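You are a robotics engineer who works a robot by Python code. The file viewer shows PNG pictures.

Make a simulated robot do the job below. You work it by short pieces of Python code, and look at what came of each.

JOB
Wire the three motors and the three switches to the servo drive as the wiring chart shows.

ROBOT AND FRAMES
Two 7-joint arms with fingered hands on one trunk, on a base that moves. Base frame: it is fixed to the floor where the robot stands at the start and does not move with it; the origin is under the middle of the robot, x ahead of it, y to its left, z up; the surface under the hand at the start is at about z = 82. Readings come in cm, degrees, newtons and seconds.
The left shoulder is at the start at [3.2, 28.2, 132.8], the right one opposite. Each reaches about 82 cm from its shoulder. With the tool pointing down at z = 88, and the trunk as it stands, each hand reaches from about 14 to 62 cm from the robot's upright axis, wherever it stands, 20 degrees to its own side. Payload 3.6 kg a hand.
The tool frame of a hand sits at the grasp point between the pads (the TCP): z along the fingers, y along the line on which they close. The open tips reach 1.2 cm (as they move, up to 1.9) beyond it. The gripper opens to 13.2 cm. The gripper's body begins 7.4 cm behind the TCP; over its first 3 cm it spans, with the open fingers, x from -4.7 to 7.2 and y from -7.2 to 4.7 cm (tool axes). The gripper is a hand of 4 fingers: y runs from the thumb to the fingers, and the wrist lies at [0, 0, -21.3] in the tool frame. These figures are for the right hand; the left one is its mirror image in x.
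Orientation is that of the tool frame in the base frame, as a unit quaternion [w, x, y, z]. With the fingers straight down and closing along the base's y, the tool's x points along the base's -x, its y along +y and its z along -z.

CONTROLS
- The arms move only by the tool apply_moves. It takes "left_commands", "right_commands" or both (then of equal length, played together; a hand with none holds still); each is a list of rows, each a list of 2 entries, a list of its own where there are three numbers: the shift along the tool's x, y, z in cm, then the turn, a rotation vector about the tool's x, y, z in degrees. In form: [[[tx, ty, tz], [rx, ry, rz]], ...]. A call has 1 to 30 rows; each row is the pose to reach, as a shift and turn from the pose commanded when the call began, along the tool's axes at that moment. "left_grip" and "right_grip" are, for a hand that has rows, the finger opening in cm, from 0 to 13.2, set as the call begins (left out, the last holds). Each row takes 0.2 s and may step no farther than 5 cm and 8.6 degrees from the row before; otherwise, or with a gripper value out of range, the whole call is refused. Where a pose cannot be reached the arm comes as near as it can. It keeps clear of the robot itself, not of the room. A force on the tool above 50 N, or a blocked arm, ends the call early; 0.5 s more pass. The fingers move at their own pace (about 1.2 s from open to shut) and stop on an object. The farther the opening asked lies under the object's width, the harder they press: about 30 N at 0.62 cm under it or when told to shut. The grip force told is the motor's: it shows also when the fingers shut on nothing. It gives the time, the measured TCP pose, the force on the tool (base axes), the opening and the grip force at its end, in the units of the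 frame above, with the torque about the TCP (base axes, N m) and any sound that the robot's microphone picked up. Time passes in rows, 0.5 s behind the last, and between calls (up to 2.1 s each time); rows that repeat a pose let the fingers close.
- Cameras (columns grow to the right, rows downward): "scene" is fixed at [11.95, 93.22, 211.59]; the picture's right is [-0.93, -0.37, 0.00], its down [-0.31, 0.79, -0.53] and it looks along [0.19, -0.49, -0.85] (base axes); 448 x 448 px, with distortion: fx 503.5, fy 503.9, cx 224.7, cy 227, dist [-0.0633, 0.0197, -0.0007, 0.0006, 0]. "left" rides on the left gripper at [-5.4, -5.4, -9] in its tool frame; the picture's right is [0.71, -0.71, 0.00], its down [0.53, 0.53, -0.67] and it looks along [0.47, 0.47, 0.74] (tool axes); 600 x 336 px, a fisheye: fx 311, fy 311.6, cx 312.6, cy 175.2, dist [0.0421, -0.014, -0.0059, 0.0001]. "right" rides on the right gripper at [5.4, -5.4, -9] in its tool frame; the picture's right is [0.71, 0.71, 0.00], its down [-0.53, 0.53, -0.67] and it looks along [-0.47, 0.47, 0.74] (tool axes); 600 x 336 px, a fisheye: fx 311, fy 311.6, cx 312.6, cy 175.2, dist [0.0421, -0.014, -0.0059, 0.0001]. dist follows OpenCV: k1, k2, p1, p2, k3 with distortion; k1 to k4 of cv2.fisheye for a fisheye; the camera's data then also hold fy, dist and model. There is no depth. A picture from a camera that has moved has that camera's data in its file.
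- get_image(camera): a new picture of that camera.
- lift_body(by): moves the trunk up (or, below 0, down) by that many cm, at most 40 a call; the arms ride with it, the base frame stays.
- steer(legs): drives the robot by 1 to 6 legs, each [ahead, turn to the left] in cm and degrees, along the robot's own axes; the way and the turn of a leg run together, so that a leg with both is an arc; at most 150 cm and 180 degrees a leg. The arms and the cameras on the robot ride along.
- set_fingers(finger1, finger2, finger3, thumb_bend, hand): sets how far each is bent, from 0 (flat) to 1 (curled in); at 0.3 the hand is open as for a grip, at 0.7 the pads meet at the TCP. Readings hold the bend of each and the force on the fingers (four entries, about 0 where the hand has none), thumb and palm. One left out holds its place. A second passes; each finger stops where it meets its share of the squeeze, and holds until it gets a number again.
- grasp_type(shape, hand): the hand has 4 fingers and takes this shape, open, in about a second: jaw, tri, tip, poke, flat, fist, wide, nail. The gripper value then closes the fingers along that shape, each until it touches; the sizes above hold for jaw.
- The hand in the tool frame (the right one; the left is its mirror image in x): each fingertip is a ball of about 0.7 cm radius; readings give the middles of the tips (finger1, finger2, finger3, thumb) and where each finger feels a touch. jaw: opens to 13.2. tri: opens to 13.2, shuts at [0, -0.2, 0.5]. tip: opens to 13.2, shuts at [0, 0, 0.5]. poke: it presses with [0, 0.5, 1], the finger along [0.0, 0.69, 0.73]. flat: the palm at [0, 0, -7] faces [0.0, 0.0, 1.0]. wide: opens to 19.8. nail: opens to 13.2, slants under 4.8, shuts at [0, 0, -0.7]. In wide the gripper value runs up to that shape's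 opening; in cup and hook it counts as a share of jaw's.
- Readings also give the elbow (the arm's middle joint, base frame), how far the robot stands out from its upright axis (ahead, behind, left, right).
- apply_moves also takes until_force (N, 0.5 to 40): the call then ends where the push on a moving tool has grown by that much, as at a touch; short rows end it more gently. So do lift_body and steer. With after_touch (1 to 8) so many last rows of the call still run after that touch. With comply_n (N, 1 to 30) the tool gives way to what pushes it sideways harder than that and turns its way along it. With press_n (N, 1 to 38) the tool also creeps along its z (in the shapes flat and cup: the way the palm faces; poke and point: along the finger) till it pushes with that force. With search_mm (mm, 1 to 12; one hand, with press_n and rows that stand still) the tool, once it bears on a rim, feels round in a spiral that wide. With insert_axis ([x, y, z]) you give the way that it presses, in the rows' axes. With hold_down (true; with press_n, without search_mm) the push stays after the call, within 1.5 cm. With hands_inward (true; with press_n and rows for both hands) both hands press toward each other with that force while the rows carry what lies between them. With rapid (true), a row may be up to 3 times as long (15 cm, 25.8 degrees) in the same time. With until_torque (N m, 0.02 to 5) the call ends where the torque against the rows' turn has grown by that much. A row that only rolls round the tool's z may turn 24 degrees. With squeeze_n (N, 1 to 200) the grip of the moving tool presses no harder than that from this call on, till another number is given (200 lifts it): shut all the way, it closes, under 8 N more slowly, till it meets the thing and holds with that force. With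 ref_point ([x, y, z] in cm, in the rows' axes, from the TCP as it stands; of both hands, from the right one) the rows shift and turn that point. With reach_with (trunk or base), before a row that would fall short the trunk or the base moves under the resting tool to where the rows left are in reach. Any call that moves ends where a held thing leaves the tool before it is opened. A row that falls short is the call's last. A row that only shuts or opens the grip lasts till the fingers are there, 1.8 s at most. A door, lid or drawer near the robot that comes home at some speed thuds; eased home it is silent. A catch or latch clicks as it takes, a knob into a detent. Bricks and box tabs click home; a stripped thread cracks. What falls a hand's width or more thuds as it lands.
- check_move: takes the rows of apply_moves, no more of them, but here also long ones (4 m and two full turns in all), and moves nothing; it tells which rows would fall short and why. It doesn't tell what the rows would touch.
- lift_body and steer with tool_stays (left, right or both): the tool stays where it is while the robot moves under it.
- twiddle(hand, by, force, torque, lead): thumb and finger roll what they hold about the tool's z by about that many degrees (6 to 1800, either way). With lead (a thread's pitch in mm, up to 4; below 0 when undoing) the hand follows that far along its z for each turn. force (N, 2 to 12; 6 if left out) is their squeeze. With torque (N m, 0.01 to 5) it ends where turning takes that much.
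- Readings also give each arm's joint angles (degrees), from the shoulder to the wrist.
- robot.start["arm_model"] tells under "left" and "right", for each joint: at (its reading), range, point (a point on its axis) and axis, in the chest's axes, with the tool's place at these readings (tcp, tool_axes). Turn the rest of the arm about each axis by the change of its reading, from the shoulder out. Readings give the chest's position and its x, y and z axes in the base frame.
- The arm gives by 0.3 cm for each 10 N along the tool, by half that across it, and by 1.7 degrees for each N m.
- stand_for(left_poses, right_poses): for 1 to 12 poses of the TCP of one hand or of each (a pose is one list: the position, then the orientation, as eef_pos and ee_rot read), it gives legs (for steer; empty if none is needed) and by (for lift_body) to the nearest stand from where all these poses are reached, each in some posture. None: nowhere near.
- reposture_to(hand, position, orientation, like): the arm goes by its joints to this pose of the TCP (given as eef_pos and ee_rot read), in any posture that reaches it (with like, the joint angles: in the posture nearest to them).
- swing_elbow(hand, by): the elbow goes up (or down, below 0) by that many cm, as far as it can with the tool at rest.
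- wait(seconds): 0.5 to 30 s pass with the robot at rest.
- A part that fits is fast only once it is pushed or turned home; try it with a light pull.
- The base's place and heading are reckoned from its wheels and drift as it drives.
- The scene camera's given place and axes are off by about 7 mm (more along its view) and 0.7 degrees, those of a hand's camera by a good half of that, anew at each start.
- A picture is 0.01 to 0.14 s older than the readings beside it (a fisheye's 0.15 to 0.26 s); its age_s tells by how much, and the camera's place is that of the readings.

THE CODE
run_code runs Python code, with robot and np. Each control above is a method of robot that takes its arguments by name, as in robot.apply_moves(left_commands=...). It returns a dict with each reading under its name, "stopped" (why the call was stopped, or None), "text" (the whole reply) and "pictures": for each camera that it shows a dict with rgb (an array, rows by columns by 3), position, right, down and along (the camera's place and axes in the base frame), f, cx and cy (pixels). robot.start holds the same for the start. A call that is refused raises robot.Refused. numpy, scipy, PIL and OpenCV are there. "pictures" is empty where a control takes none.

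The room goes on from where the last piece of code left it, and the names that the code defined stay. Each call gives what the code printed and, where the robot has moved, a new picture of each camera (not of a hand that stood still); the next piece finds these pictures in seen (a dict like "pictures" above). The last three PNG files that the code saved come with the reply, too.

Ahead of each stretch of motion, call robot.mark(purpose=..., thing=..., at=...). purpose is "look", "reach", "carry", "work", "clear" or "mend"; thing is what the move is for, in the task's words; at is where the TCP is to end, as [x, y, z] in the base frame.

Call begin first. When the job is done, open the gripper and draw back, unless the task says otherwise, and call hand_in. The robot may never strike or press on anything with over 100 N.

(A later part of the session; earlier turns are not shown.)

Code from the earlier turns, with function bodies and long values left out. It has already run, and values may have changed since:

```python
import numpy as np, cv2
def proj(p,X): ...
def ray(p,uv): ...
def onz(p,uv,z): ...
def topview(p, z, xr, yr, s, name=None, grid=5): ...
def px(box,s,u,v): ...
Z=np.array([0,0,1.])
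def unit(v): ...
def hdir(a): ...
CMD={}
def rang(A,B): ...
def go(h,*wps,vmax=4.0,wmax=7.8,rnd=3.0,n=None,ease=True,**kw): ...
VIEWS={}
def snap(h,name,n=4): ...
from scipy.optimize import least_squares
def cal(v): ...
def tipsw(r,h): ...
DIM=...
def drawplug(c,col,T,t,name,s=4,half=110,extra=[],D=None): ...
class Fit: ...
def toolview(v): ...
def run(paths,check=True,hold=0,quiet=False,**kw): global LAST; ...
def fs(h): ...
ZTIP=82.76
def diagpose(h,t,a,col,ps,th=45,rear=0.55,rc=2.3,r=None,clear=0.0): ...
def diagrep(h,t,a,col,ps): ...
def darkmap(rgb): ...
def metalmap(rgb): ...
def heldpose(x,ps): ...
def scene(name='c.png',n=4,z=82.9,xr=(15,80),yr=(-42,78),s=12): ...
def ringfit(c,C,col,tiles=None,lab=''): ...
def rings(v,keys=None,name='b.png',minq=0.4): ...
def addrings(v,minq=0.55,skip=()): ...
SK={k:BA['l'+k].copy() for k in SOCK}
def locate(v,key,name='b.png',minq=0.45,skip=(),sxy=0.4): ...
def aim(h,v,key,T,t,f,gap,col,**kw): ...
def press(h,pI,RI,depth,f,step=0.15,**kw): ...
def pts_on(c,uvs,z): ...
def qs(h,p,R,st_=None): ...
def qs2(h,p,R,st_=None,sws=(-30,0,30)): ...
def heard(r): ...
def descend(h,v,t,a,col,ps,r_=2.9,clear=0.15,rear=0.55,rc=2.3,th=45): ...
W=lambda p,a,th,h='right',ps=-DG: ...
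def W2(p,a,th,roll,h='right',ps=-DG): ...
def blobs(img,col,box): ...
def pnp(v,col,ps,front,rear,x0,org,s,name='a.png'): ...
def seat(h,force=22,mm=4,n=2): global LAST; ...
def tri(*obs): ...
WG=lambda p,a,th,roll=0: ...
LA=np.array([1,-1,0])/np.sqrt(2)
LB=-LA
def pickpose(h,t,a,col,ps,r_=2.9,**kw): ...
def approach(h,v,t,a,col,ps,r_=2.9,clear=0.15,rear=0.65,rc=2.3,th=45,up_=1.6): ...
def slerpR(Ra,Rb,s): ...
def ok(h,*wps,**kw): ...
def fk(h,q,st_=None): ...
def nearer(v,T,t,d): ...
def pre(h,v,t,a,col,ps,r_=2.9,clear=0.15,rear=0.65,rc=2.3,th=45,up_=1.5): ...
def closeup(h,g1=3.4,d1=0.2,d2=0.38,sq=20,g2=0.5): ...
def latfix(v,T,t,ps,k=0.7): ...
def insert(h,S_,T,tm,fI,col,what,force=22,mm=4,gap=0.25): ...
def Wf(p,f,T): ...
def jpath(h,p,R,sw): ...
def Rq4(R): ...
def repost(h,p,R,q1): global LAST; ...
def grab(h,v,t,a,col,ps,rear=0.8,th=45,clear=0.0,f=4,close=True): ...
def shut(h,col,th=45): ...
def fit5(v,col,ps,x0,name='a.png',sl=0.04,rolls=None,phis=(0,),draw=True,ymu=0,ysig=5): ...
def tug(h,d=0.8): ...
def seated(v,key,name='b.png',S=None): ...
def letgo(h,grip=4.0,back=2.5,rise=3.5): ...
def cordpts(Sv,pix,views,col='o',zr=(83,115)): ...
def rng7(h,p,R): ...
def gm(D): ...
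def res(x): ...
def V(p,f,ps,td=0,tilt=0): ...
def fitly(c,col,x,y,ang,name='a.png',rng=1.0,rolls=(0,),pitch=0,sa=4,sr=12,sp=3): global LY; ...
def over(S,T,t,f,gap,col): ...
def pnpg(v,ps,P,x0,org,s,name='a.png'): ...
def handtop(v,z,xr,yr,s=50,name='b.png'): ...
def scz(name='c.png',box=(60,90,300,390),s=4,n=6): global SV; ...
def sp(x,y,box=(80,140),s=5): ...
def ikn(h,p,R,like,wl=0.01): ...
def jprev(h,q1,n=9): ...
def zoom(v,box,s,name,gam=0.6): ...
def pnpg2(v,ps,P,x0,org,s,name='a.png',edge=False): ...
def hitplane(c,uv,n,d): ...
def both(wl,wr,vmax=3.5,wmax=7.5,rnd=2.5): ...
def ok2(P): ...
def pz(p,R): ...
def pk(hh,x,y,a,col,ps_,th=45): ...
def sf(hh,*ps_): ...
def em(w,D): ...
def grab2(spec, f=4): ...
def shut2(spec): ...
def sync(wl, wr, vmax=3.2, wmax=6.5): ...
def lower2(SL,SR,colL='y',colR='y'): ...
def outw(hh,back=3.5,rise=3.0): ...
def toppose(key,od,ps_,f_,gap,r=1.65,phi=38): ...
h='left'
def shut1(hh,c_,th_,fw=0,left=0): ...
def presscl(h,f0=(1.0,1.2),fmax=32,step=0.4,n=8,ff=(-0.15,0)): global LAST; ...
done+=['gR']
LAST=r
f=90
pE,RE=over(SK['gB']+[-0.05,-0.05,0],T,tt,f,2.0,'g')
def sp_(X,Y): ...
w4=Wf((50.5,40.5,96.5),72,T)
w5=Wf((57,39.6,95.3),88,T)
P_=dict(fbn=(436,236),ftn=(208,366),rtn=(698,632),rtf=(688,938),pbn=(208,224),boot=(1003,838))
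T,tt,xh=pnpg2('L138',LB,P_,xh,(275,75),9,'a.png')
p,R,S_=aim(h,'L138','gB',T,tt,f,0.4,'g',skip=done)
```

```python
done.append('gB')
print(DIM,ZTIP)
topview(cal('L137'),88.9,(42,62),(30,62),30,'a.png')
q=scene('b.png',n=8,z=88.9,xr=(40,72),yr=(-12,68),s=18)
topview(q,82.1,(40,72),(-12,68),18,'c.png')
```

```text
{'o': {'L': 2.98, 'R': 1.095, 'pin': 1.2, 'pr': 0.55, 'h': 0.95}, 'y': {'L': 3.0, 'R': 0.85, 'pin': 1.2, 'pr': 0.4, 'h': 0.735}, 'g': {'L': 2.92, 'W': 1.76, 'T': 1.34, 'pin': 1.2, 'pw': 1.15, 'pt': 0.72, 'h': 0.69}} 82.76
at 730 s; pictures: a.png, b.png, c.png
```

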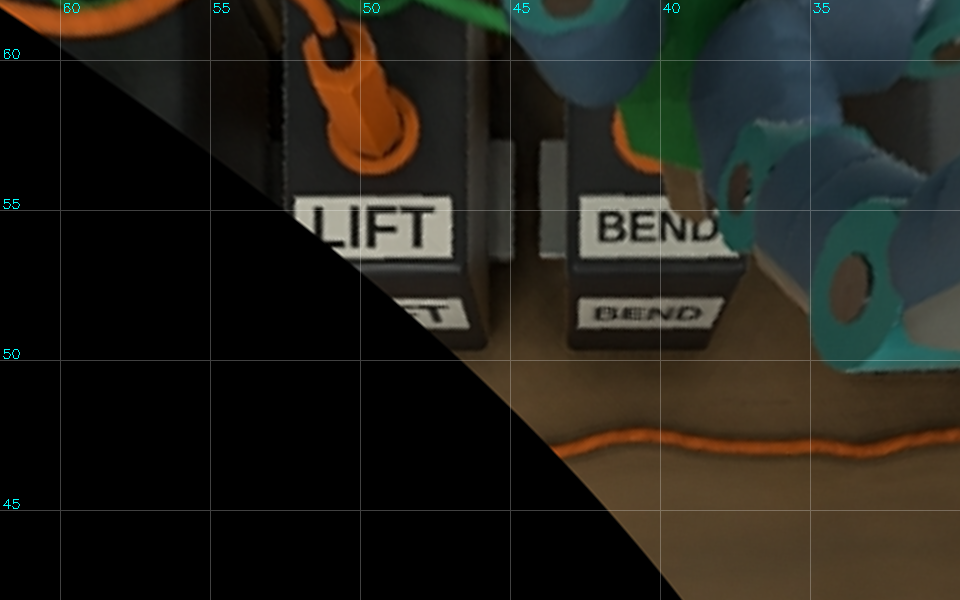

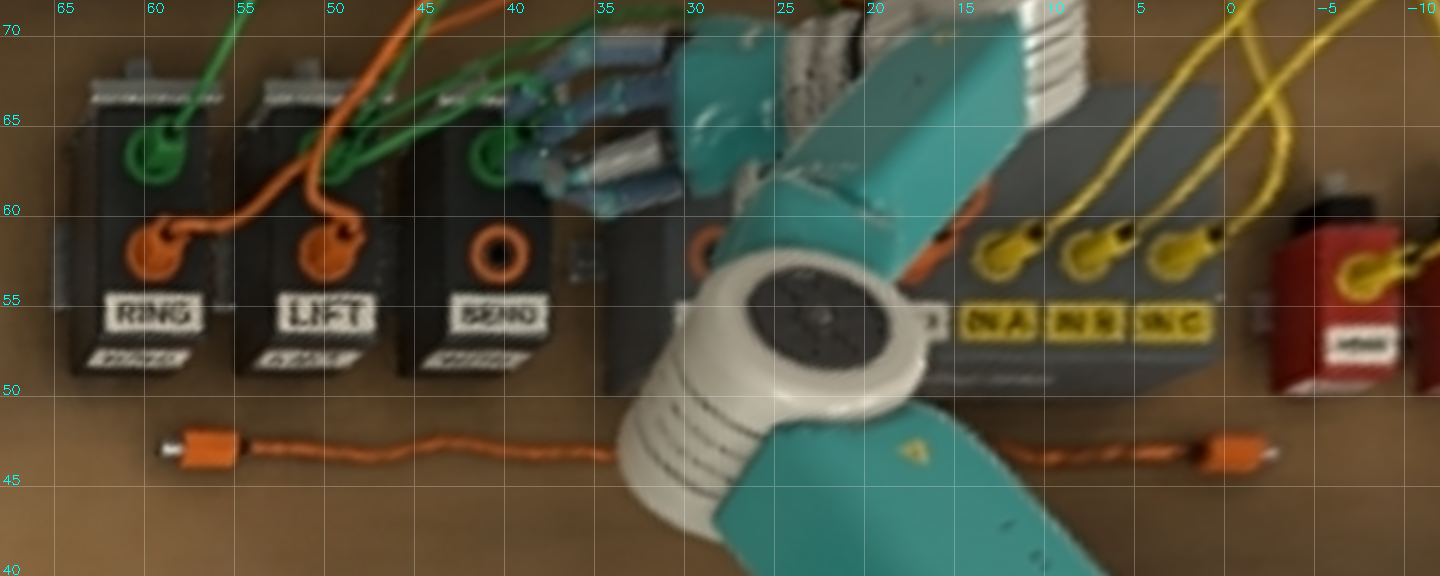

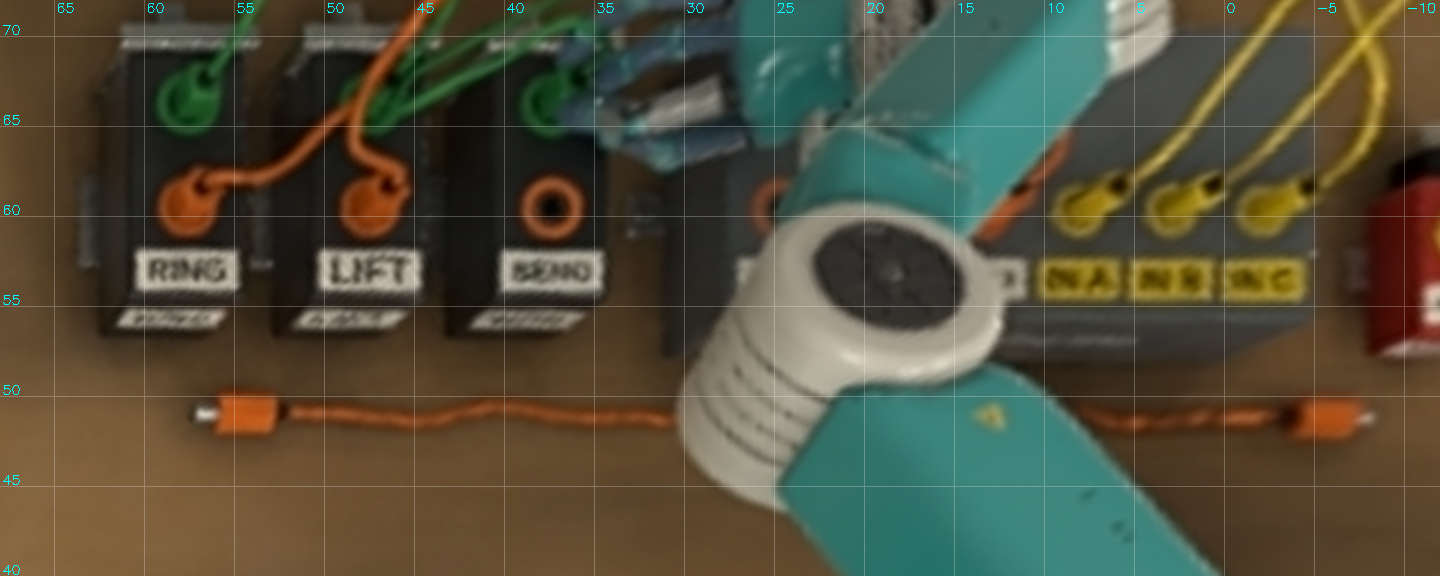

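```python
c=toolview('L135')
def onp(uv,ax,val):
    d=ray(c,uv); s=(val-c['position'][ax])/d[ax]; return (c['position']+s*d).round(2)
for nm_,uv in [('mid',(193,113)),('dist',(246,87)),('knuckle top',(176,92)),('base',(182,305))]: print(nm_,onp(uv,1,-0.8),onp(uv,1,0))
for nm_,uv in [('mid',(456,108)),('dist',(387,102)),('knuckle top',(478,92)),('base',(465,295))]: print(nm_,onp(uv,0,-0.8),onp(uv,0,0))
print(VIEWS['L135']['tips'])
zoom('L135',(100,40,540,336),3,'a.png')
```

```text
mid [-4.91 -0.8  -3.63] [-4.82  0.   -2.55]
dist [-3.96 -0.8  -1.07] [-3.7   0.    0.49]
knuckle top [-5.5  -0.8  -3.36] [-5.52  0.   -2.23]
base [-3.84 -0.8  -7.63] [-3.55  0.   -7.31]
mid [-0.8  -5.02 -3.52] [ 0.   -5.02 -2.5 ]
dist [-0.8  -3.49 -1.4 ] [ 0.   -3.22 -0.02]
knuckle top [-0.8  -5.65 -3.51] [ 0.   -5.76 -2.49]
base [-0.8  -3.72 -7.47] [ 0.   -3.49 -7.15]
[[-2.72  0.02  0.55]
 [-0.03  2.74  0.67]
 [ 2.81 -0.11  0.49]
 [ 0.06 -2.6   0.63]]
at 730 s; pictures: a.png
```

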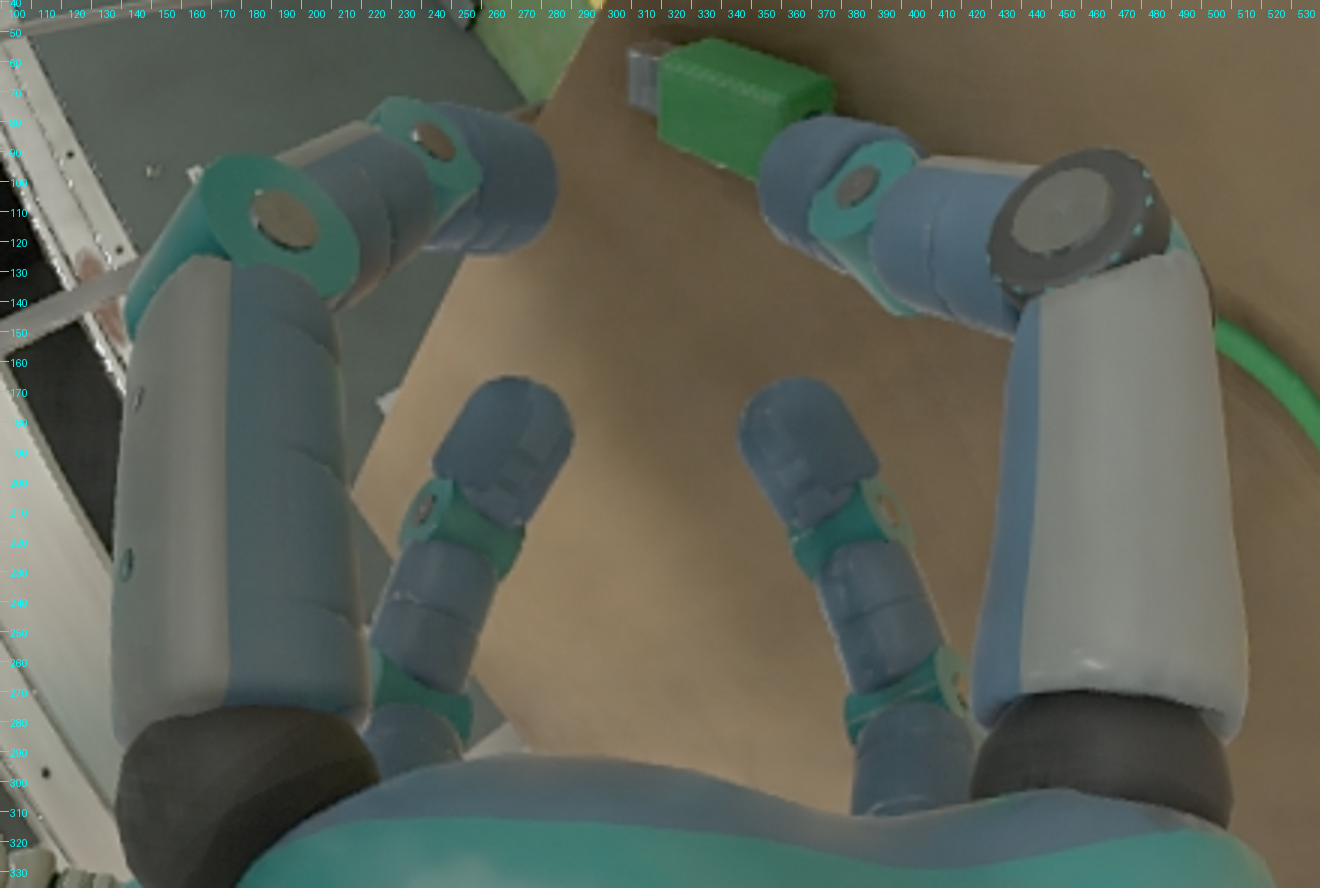

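```python
def yawed(t,a,ah,col='o',rear=0.8):
    l=DIM[col]['L']-rear; return t-l*hdir(a)+l*hdir(ah)
tO=np.array([48.7,55.9,83.0])
tc,Rk=diagpose(h,yawed(tO,90,83),83,'o',LA,r=2.9,clear=0.1,rc=2.3,rear=0.8); hov=tc-4.5*Rk[:,2]+[-0.3,0,0.8]
p,R=CMD[h]
wps=[(p+[0,-0.6,1.3],R),(p+[0,-4.2,4.1],R),(np.array([54,36,95.5]),R),(np.array([48,43,93.0]),Rk),(hov,Rk)]
print(hov,rang(R,Rk),ok(h,*wps))
robot.mark(purpose='clear',thing='green plug in the BEND motor',at=(p+[0,-4.2,4.1]).round(1).tolist())
run({h:[(p+[-0.05,0,0.05],R),(p+[-0.05,0,0.3],R)]},left_grip=3.6,quiet=True); fs(h)
go(h,*wps[:2],vmax=2.0,quiet=True); fs(h)
snap(h,'L139',2)
robot.mark(purpose='reach',thing='left plug of the BEND orange lead',at=tc.round(1).tolist())
r=go(h,*wps[2:],left_grip=4.3,hold=1,vmax=3.5)
snap(h,'L140',3)
zoom('L139',(200,0,500,200),4,'b.png')
t,a=fitly(cal('L140'),'o',48.7,54.4,90,'a.png')
scz('c.png',box=(40,110,280,350),s=4)
```

```text
[48.09204162 51.21188028 88.64553391] 7.038602608085826 every row is in reach
t 736.0 bend [0.72, 0.72, 0.62, 0.59] ff [2.4, 0.0, 0.3, 0.0, 1.3, 0.1] tips [[-0.95, 0.04, -0.28], [0.03, 0.75, -0.19], [2.13, 0.09, 0.45], [0.01, -2.13, 0.29]] touch [[-2.9, 0.39, -0.48], None, [1.59, -0.35, 0.47], [0.43, -1.8, 0.25]] F [-1.6, -0.6, 1.4]
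t 738.3 bend [0.59, 0.59, 0.59, 0.59] ff [0.0, 0.1, 0.0, 0.0, 0.1, 0.1] tips [[-2.4, 0.12, 0.54], [-0.03, 2.38, 0.57], [2.47, -0.04, 0.53], [0.01, -2.53, 0.55]] touch None F [0.0, 2.0, -1.8]
left at [48.05 51.2  88.5 ] err [-0.04 -0.01 -0.15] ang 0.49 F [-0.8, 0.1, -0.3] elbow [34.59, 52.84, 124.27] q [41.5, 80.5, -88.1, 108.0, 42.5, -85.6, 20.5]
plug centre [48.6  54.45] z 83.03 ang 89.5 roll 4 pitch -1 score 279
at 741 s; pictures: scene, left, b.png, a.png, c.png
```

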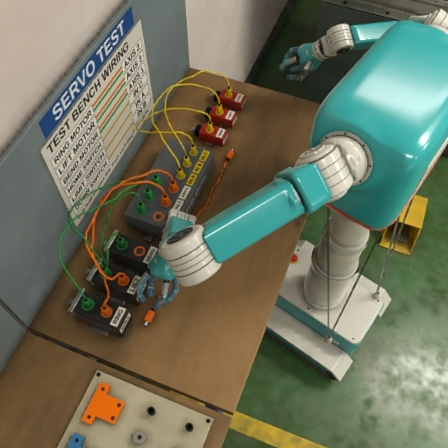

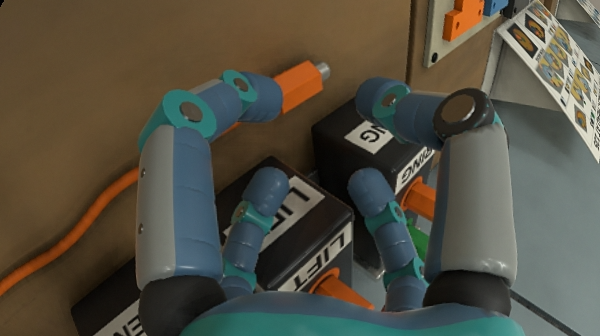

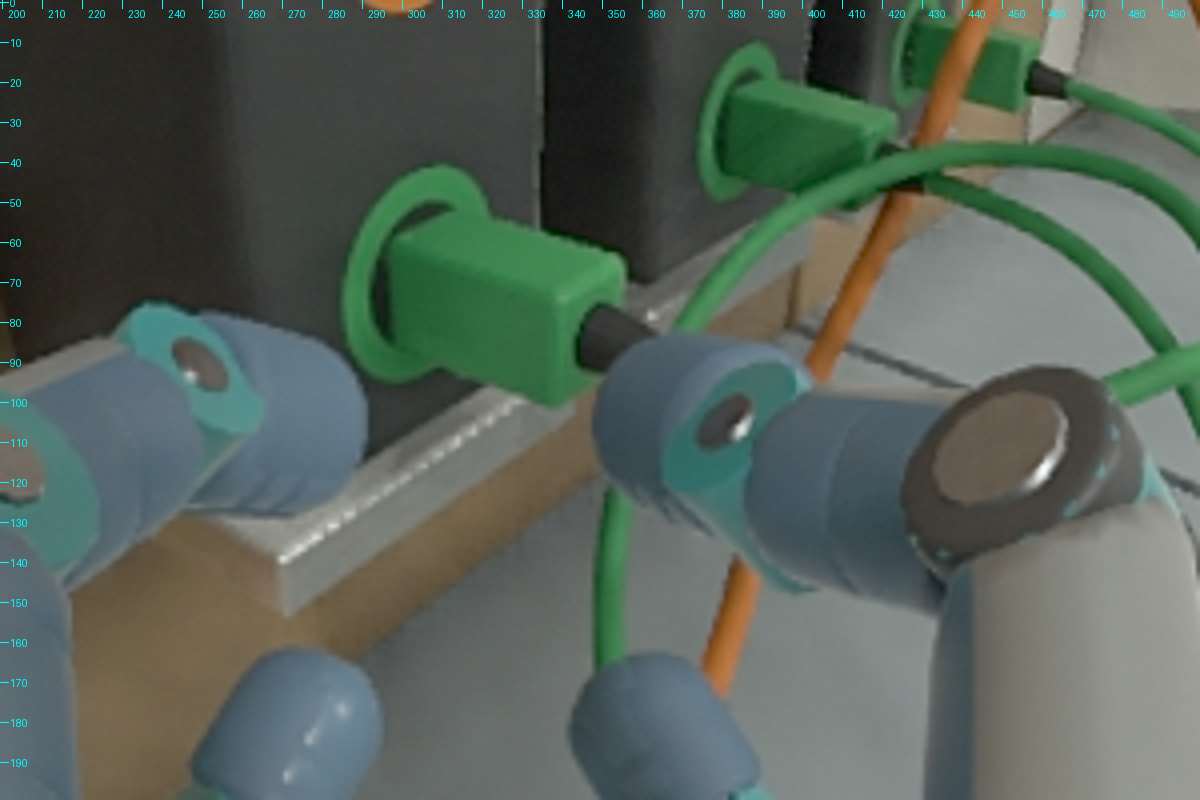

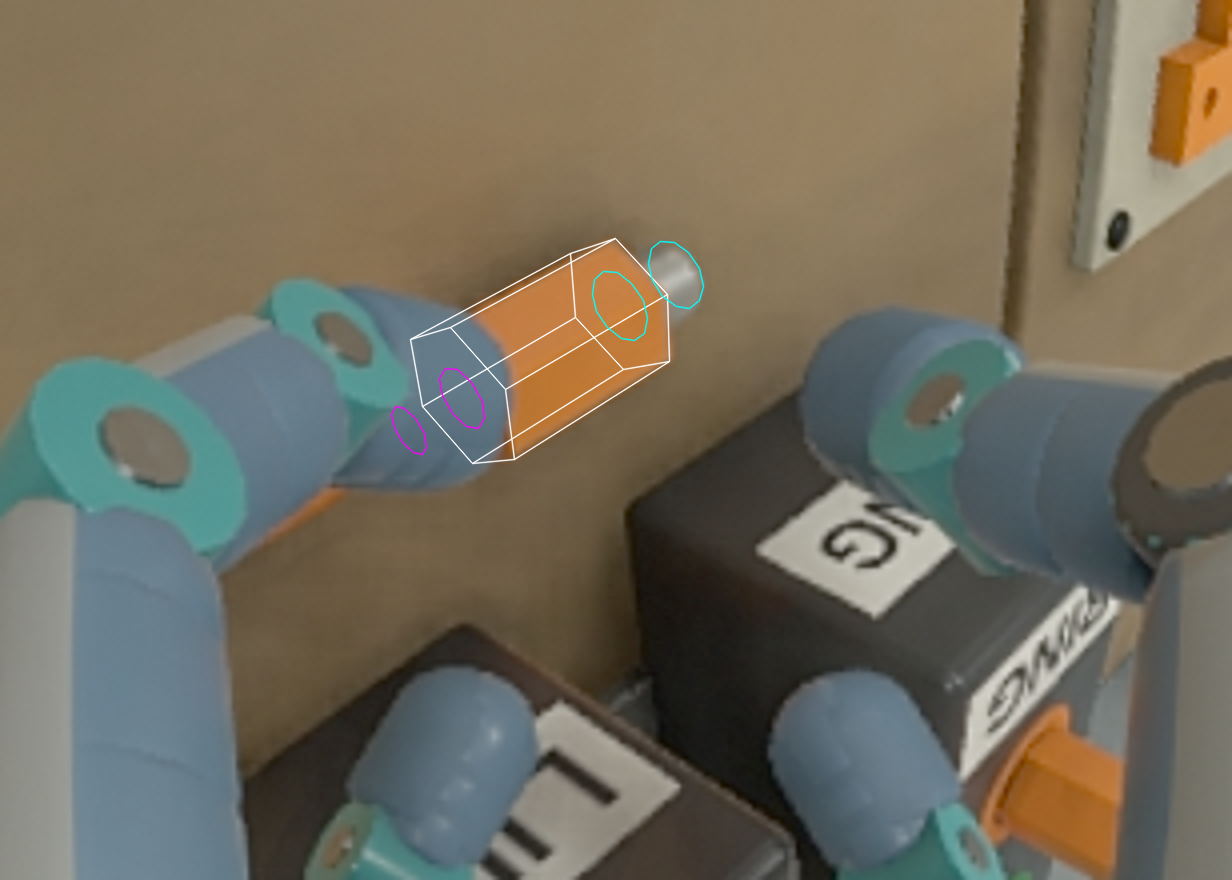

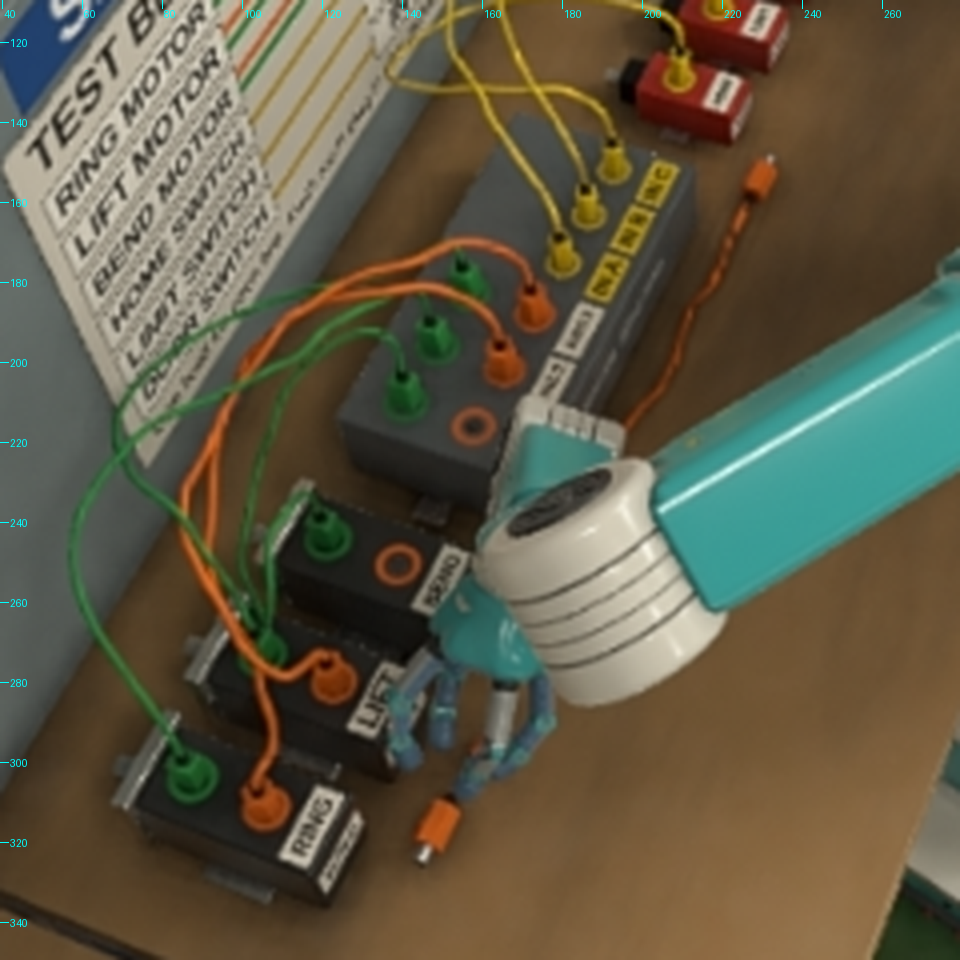

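```python
c=cal('L140'); print(onz(c,(270,156),82.05).round(2),onz(c,(311,127),82.05).round(2),t,a)
ah=83.5
grab2({'left':('L140',yawed(t,a,ah),ah,'o',LA,45,np.zeros(3))})
```

```text
[53.15 52.72 82.05] [53.13 56.42 82.05] [48.61839117 55.9409035  83.0304836 ] 89.45378549310398
left tips z [82.88 82.75 85.54 85.54] F [0.4, -0.6, 0.6] None
plug centre [48.59 54.43] z 83.00 ang 89.6 roll -0 pitch 0 score 463
rear tips from rear end 0.80, plug left of middle by 0.08, heading off 6.0
at 743 s; pictures: scene, left, a.png
```

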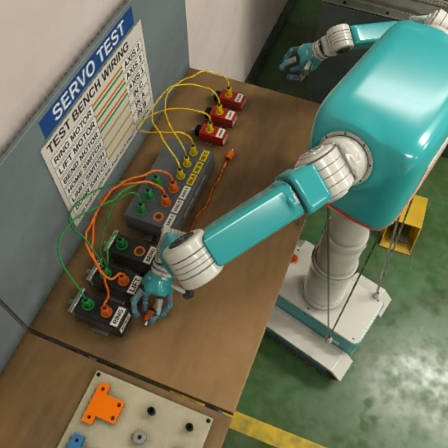

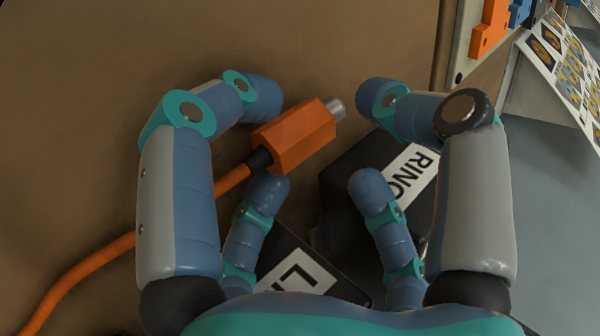

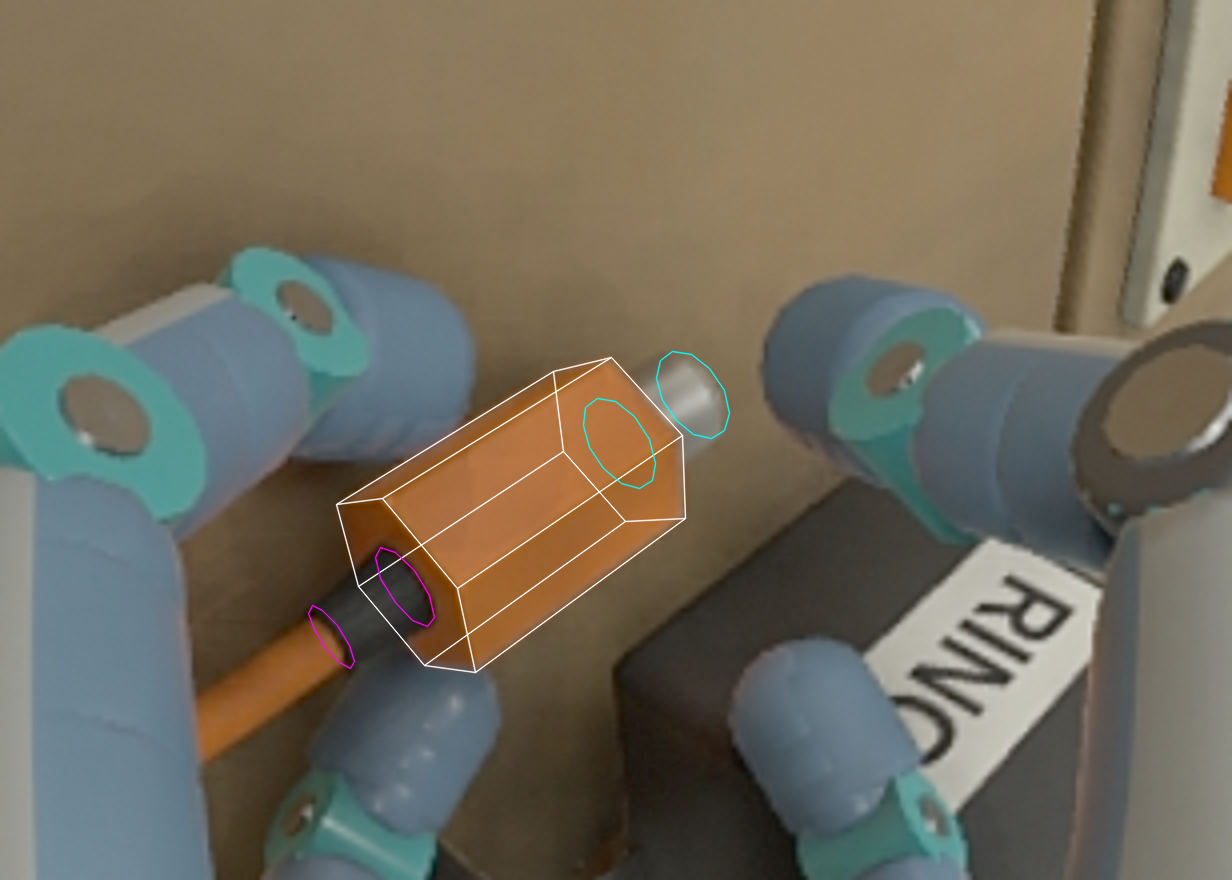

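```python
shut1(h,'o',45,0,0.0)
robot.mark(purpose='carry',thing='orange plug to the BEND motor',at=[56.8,40.8,93.9])
p,R=CMD[h]
r=go(h,(p+[-0.1,-0.1,1.5],R),(p+[-0.8,-1.2,5.0],R),vmax=1.6); fs(h)
snap(h,'L141',3)
T,tt,xh=fit5('L141','o',LA,[0,0.9,1.8,3.8,0,0],phis=(-8,0,8))
for f in (-90,-60,-40,-20,0):
    pE,RE=over(SK['oB']+[-0.15,0.1,-0.05],T,tt,f,2.0,'o'); print(f,pE.round(2),RE[:,2].round(2),'cam',(pE+RE@[-5.4,-5.4,-9]).round(1),'wrist',(pE+RE@[0,0,-21.3]).round(1),rng7(h,pE,RE))
```

```text
t 743.9 bend [0.66, 0.66, 0.67, 0.61] ff [8.4, 8.3, 6.1, 0.0, 5.7, 0.1] tips [[-1.61, -0.03, 0.13], [0.08, 1.64, 0.14], [1.55, 0.0, 0.1], [0.0, -1.63, 0.19]] touch [[-1.23, 0.03, 0.04], [-0.14, 1.12, -0.05], [1.21, -0.33, 0.7], [0.19, -1.32, 0.33]] F [0.0, 0.1, -0.9]
t 745.0 bend [0.66, 0.66, 0.67, 0.62] ff [11.3, 11.5, 8.5, 0.1, 7.9, 0.0] tips [[-1.63, 0.04, 0.23], [0.0, 1.52, 0.3], [1.44, -0.03, 0.25], [-0.09, -1.67, 0.35]] touch [[-1.08, 0.0, 0.09], [-0.1, 1.16, 0.11], [1.09, -0.25, 0.7], [0.12, -1.38, 0.34]] F [0.5, 0.4, 0.1]
left at [47.88 53.23 89.26] err [-0.02 -0.01  0.07] ang 0.14 F [-0.4, 0.1, 0.3] elbow [33.53, 53.41, 125.98] q [40.1, 83.8, -86.9, 108.2, 42.7, -83.2, 18.7]
t 746.7 bend [0.66, 0.67, 0.67, 0.62] ff [15.0, 14.3, 12.2, 0.0, 11.4, 0.0] tips [[-1.51, 0.05, 0.2], [0.0, 1.52, 0.3], [1.44, -0.03, 0.25], [-0.09, -1.67, 0.35]] touch [[-1.2, 0.09, 0.13], [-0.1, 1.18, 0.08], [1.1, -0.32, 0.69], [0.17, -1.26, 0.4]] F [-0.4, 0.1, 0.3]
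held: phi 37.9 yaw -5.6 roll 3 score 200 pinch lat 0.03 norm -0.79 behind front 2.16 tip [ 0.93 -1.32  2.4 ]
-90 [57.78 40.6  93.74] [ 0.   -0.62 -0.79] cam [ 50.2  47.1 100.1] wrist [ 57.8  53.8 110.5] d54 sw -40..40 j7 -79..-56
-60 [57.67 40.58 93.74] [ 0.31 -0.54 -0.79] cam [ 47.9  42.5 100.1] wrist [ 51.1  52.  110.5] d47 sw -40..40 j7 -57..-23
-40 [57.61 40.54 93.74] [ 0.47 -0.4  -0.79] cam [ 47.8  39.  100.1] wrist [ 47.5  49.  110.5] d43 sw -40..40 j7 -24..8
-20 [57.57 40.48 93.74] [ 0.58 -0.21 -0.79] cam [ 48.9  35.6 100.1] wrist [ 45.2  45.  110.5] d39 sw -40..50 j7 27..149
0 [57.55 40.41 93.74] [ 0.62  0.   -0.79] cam [ 51.   32.9 100.1] wrist [ 44.4  40.4 110.5] d37 sw -40..50 j7 57..155
at 747 s; pictures: scene, left, a.png
```

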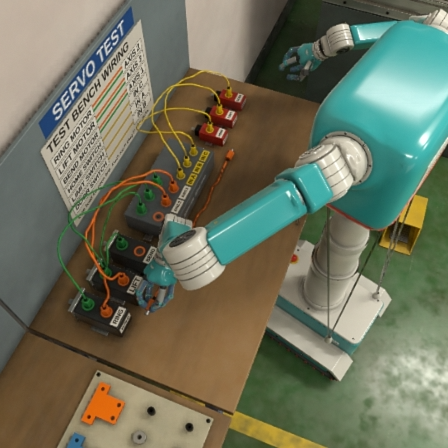

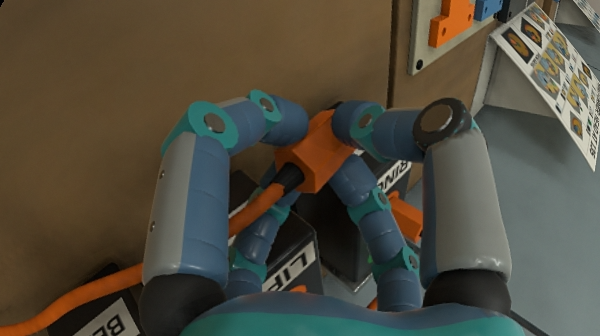

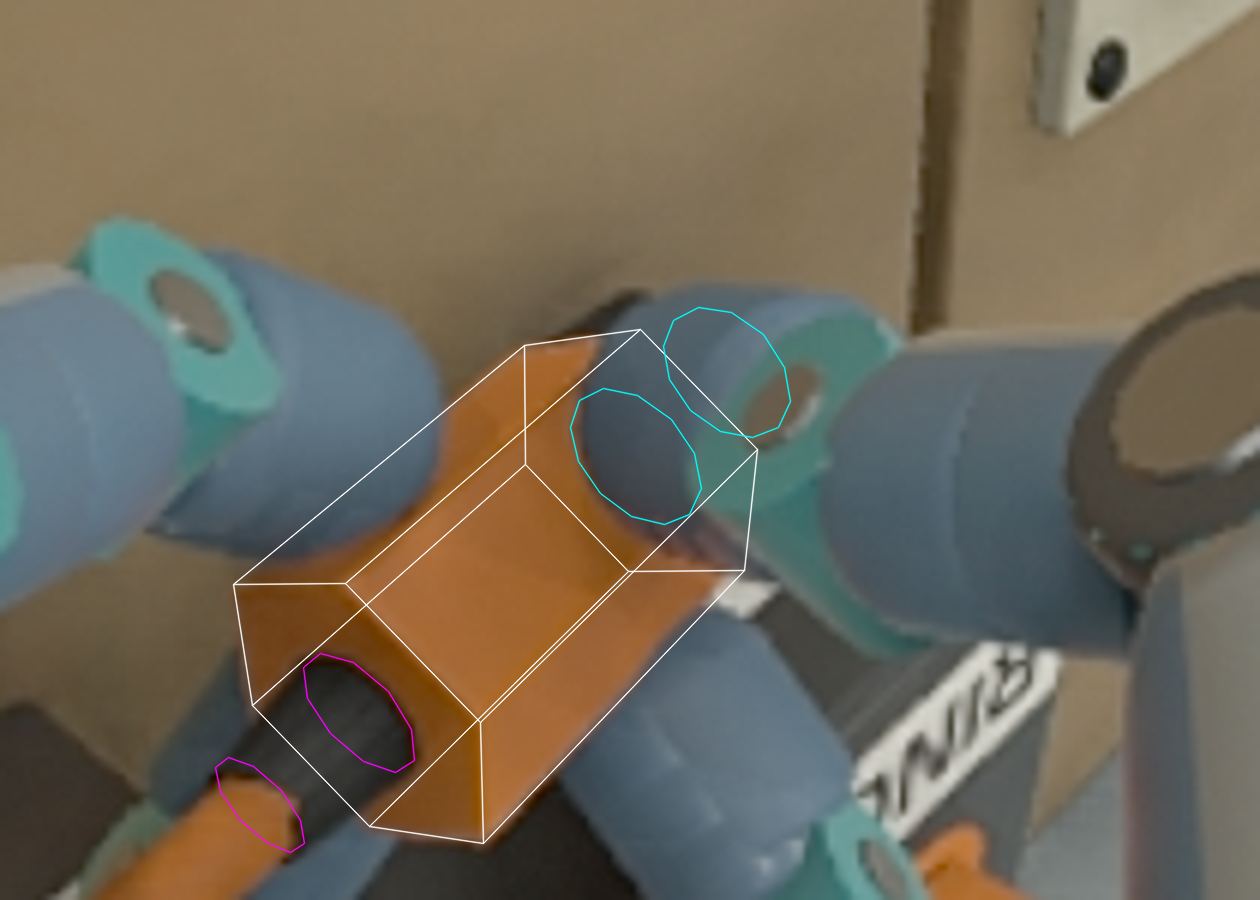

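```python
f=-45
pE,RE=over(SK['oB']+[-0.15,0.1,-0.05],T,tt,f,2.2,'o')
p,R=CMD[h]
w1=(np.array([47.8,46.5,92.5]),slerpR(R,RE,0.35)); w2=(np.array([51,41.5,94.8]),slerpR(R,RE,0.75))
print(ok(h,w1,w2,(pE,RE)))
robot.mark(purpose='carry',thing='orange plug to the BEND motor',at=pE.round(1).tolist())
r=go(h,w1,w2,(pE,RE),hold=1,vmax=3); fs(h)
snap(h,'L142',3); zoom('L142',(250,85,370,205),9,'a.png')
scz('c.png',box=(40,110,280,350),s=4)
```

```text
every row is in reach
left at [57.85 40.53 93.83] err [ 0.22 -0.03 -0.11] ang 0.31 F [0.7, 0.0, -0.1] elbow [27.93, 56.17, 130.15] q [21.2, 96.6, -62.4, 99.8, 138.7, -15.8, -26.5]
t 749.9 bend [0.67, 0.67, 0.68, 0.62] ff [15.3, 14.1, 12.6, 0.1, 11.7, 0.0] tips [[-1.51, 0.05, 0.2], [-0.03, 1.34, 0.21], [1.44, -0.03, 0.25], [-0.06, -1.59, 0.15]] touch [[-1.12, 0.07, 0.1], [-0.12, 1.11, 0.15], [1.09, -0.22, 0.57], [0.05, -1.2, 0.39]] F [0.7, 0.0, -0.1]
at 750 s; pictures: scene, left, a.png, c.png
```

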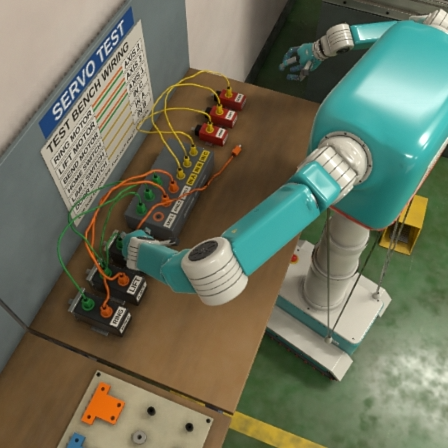

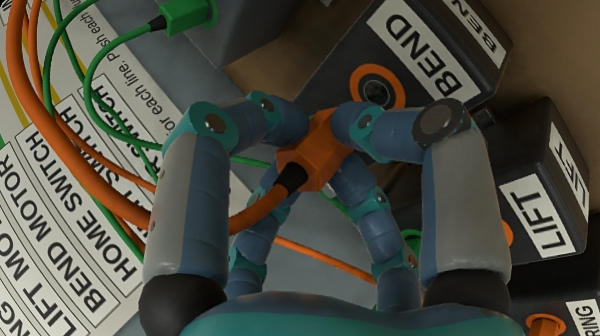

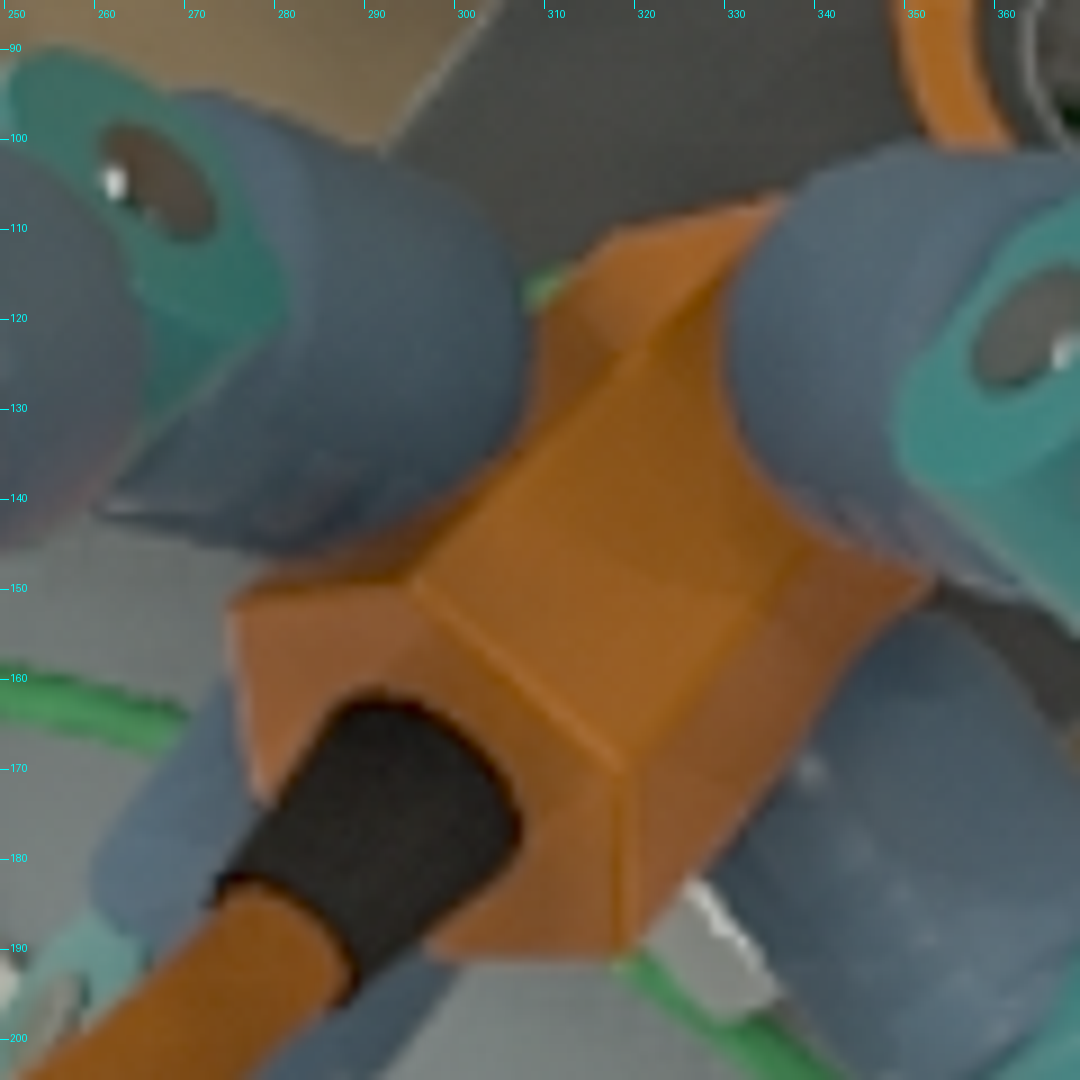

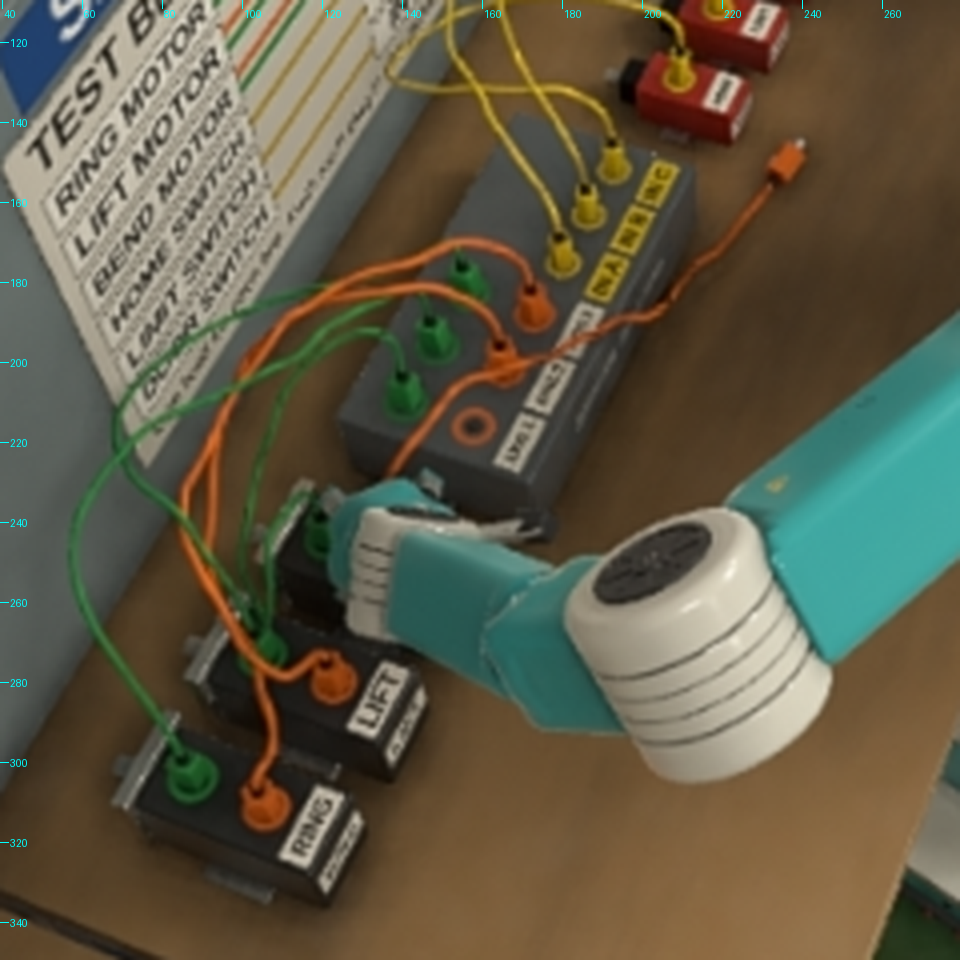

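```python
def pnph(v,ps,rear,front,edges,boot,x0,org,s,name='a.png',sg=1):
    # rear/front: index->zoomed px of hex vertices, edges: index->px on the long edge
    c=toolview(v); D=DIM['o']; L_=D['L']; R_=D['R']; tp=VIEWS[v]['tips']; m=tp.mean(0); lat=np.cross(Z,ps)
    def vert(k,z): an=np.radians(60*k); return np.array([R_*np.cos(an),R_*np.sin(an),z])
    best=None
    for sg in (1,-1):
      for ro in range(0,360,60):
        def f(x):
            T,t=heldpose(x,ps); o=[]
            for k,uv in rear.items(): o+=list(proj(c,T@vert(sg*k,-L_)+t)-px(org,s,*uv))
            for k,uv in front.items(): o+=list(proj(c,T@vert(sg*k,0)+t)-px(org,s,*uv))
            for k,uv in edges:
                a_,b_=proj(c,T@vert(sg*k,-L_)+t),proj(c,T@vert(sg*k,0)+t); d=unit(b_-a_); w=px(org,s,*uv)-a_; o.append(d[0]*w[1]-d[1]*w[0])
            if boot: o+=list((proj(c,T@np.array([0,0,-L_-0.95])+t)-px(org,s,*boot))/1.5)
            a=T[:,2]; q=t+a*((m-t)@a); o.append((q-m)@lat/0.1)
            return np.array(o)
        x=np.array(x0,float); x[5]=ro/20; so=least_squares(f,x)
        if best is None or so.cost<best.cost: best=so
    x=best.x.copy(); x[5]=((x[5]*20+30)%60-30)/20; T,t=heldpose(x,ps); drawplug(c,'o',T,t,name,s=6,half=75)
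    print('res',best.fun.round(1),'phi %.1f yaw %.1f roll %.1f'%(x[3]*10,x[4]*10,x[5]*20),'tip',(t+1.2*T[:,2]).round(2)); return T,t,x
T5,t5,x5=fit5('L142','o',LA,xh,phis=(-5,0,5),draw=False,ymu=-5)
T,tt,xh=pnph('L142',LA,{0:(222,598),1:(412,585),2:(620,772),3:(624,964)},{0:(612,231)},[(1,(730,258)),(2,(810,545)),(3,(800,755)),(0,(540,305))],(283,938),xh,(250,85),9)
p,R,S_=aim(h,'L142','oB',T,tt,f,0.4,'o',skip=done)
print(p,S_,CMD[h][0],rang(R,CMD[h][1]))
```

```text
held: phi 34.2 yaw -6.3 roll 3 score 185 pinch lat 0.05 norm -0.77 behind front 2.16 tip [ 0.79 -1.32  2.53]
res [ 0.   0.3 -0.7 -0.7  0.3  0.3  0.3  0.1  0.2  0.1  0.1 -0.8  0.5  0.3
  0.1 -0.2  0.4] phi 32.6 yaw -4.4 roll 1.3 tip [ 0.81 -1.15  2.57]
oB off [ 0.1  -0.03  0.  ] r 1.540 1.038 q 0.65
shift [ 0.12 -0.03 -0.03] cost 0.1
tip - socket [ 0.15 -0.08  2.08] tilt 5.4 [ 4.3 -3.3]
[57.75407403 40.46136264 92.2576168 ] [57.87673923 40.27810527 88.9410365 ] [57.69278305 40.54759306 93.90385975] 5.459008063793918
at 750 s; pictures: a.png, b.png
```

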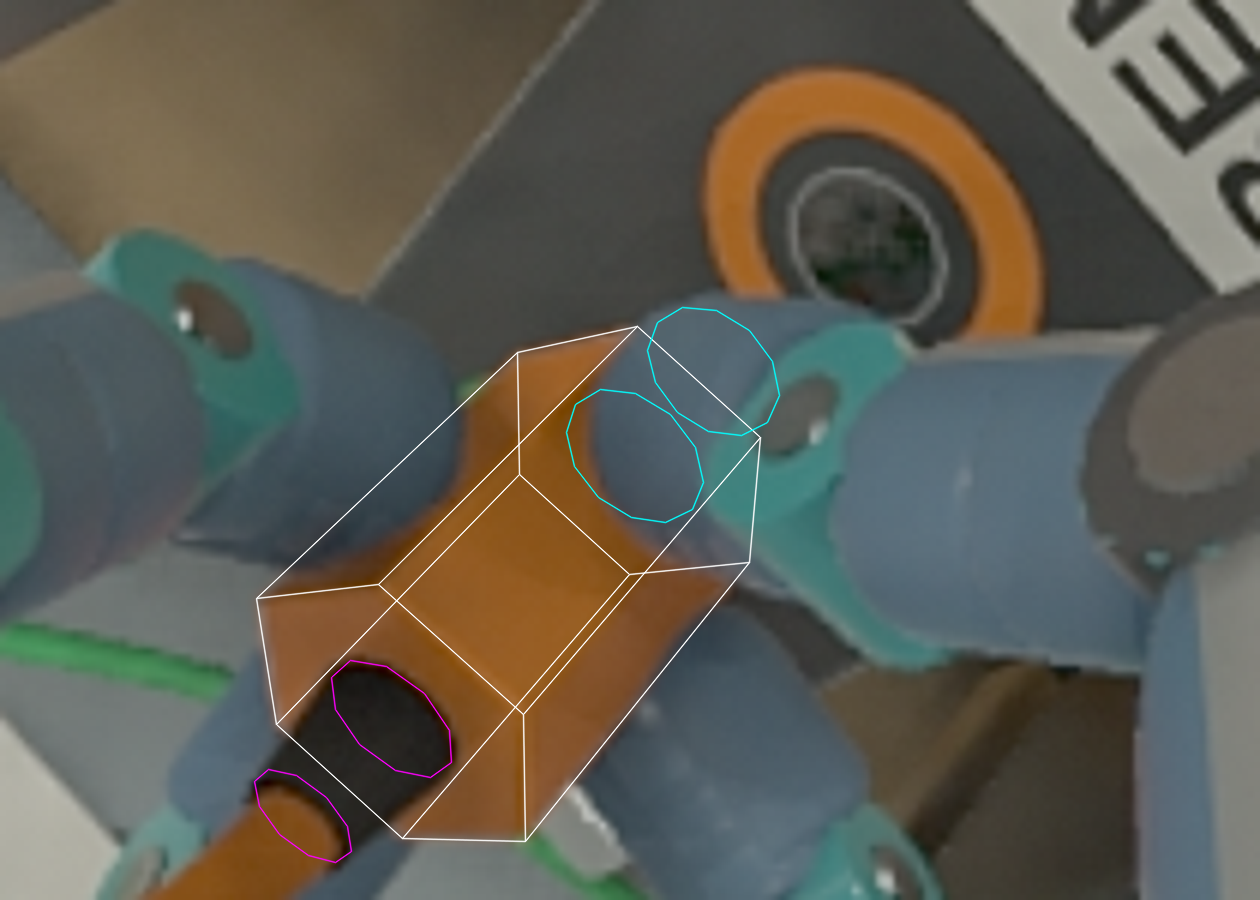

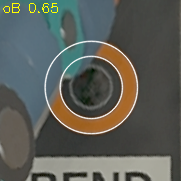

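```python
r=insert(h,S_,T,tt,f,'o','orange plug into the BEND motor',force=24)
print(tipsw(LAST,h).round(2))
```

```text
[57.68 40.55 90.59] moved [-0.05  0.06 -1.45] stopped stopped in row 2 (left hand): it sank and bears again, or is held from two sides; the commanded pose is now the measured one
t 757.1 bend [0.67, 0.67, 0.68, 0.62] ff [16.5, 15.3, 14.4, 0.0, 15.8, 0.0] tips [[-1.51, 0.05, 0.2], [-0.03, 1.34, 0.21], [1.26, 0.0, 0.23], [-0.04, -1.49, 0.17]] touch [[-1.08, 0.06, 0.12], [-0.13, 1.02, 0.08], [1.08, -0.24, 0.72], [0.07, -1.22, 0.26]] F [-3.4, -2.7, 4.5]
HEARD heard: snap
[[57.47 39.08 90.93]
 [58.96 40.36 91.  ]
 [58.04 41.62 89.99]
 [56.4  40.54 89.81]]
at 757 s; pictures: scene, left
```

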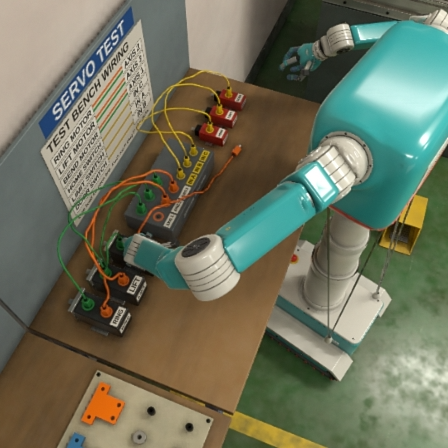

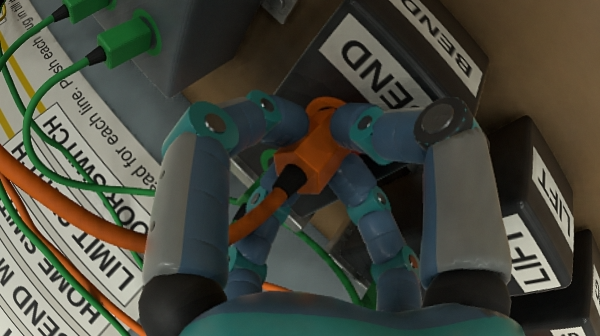

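```python
done.append('oB')
q=scene('c.png',n=6,z=83.0,xr=(36,62),yr=(-20,20),s=30)
```

```text
at 757 s; pictures: c.png
```

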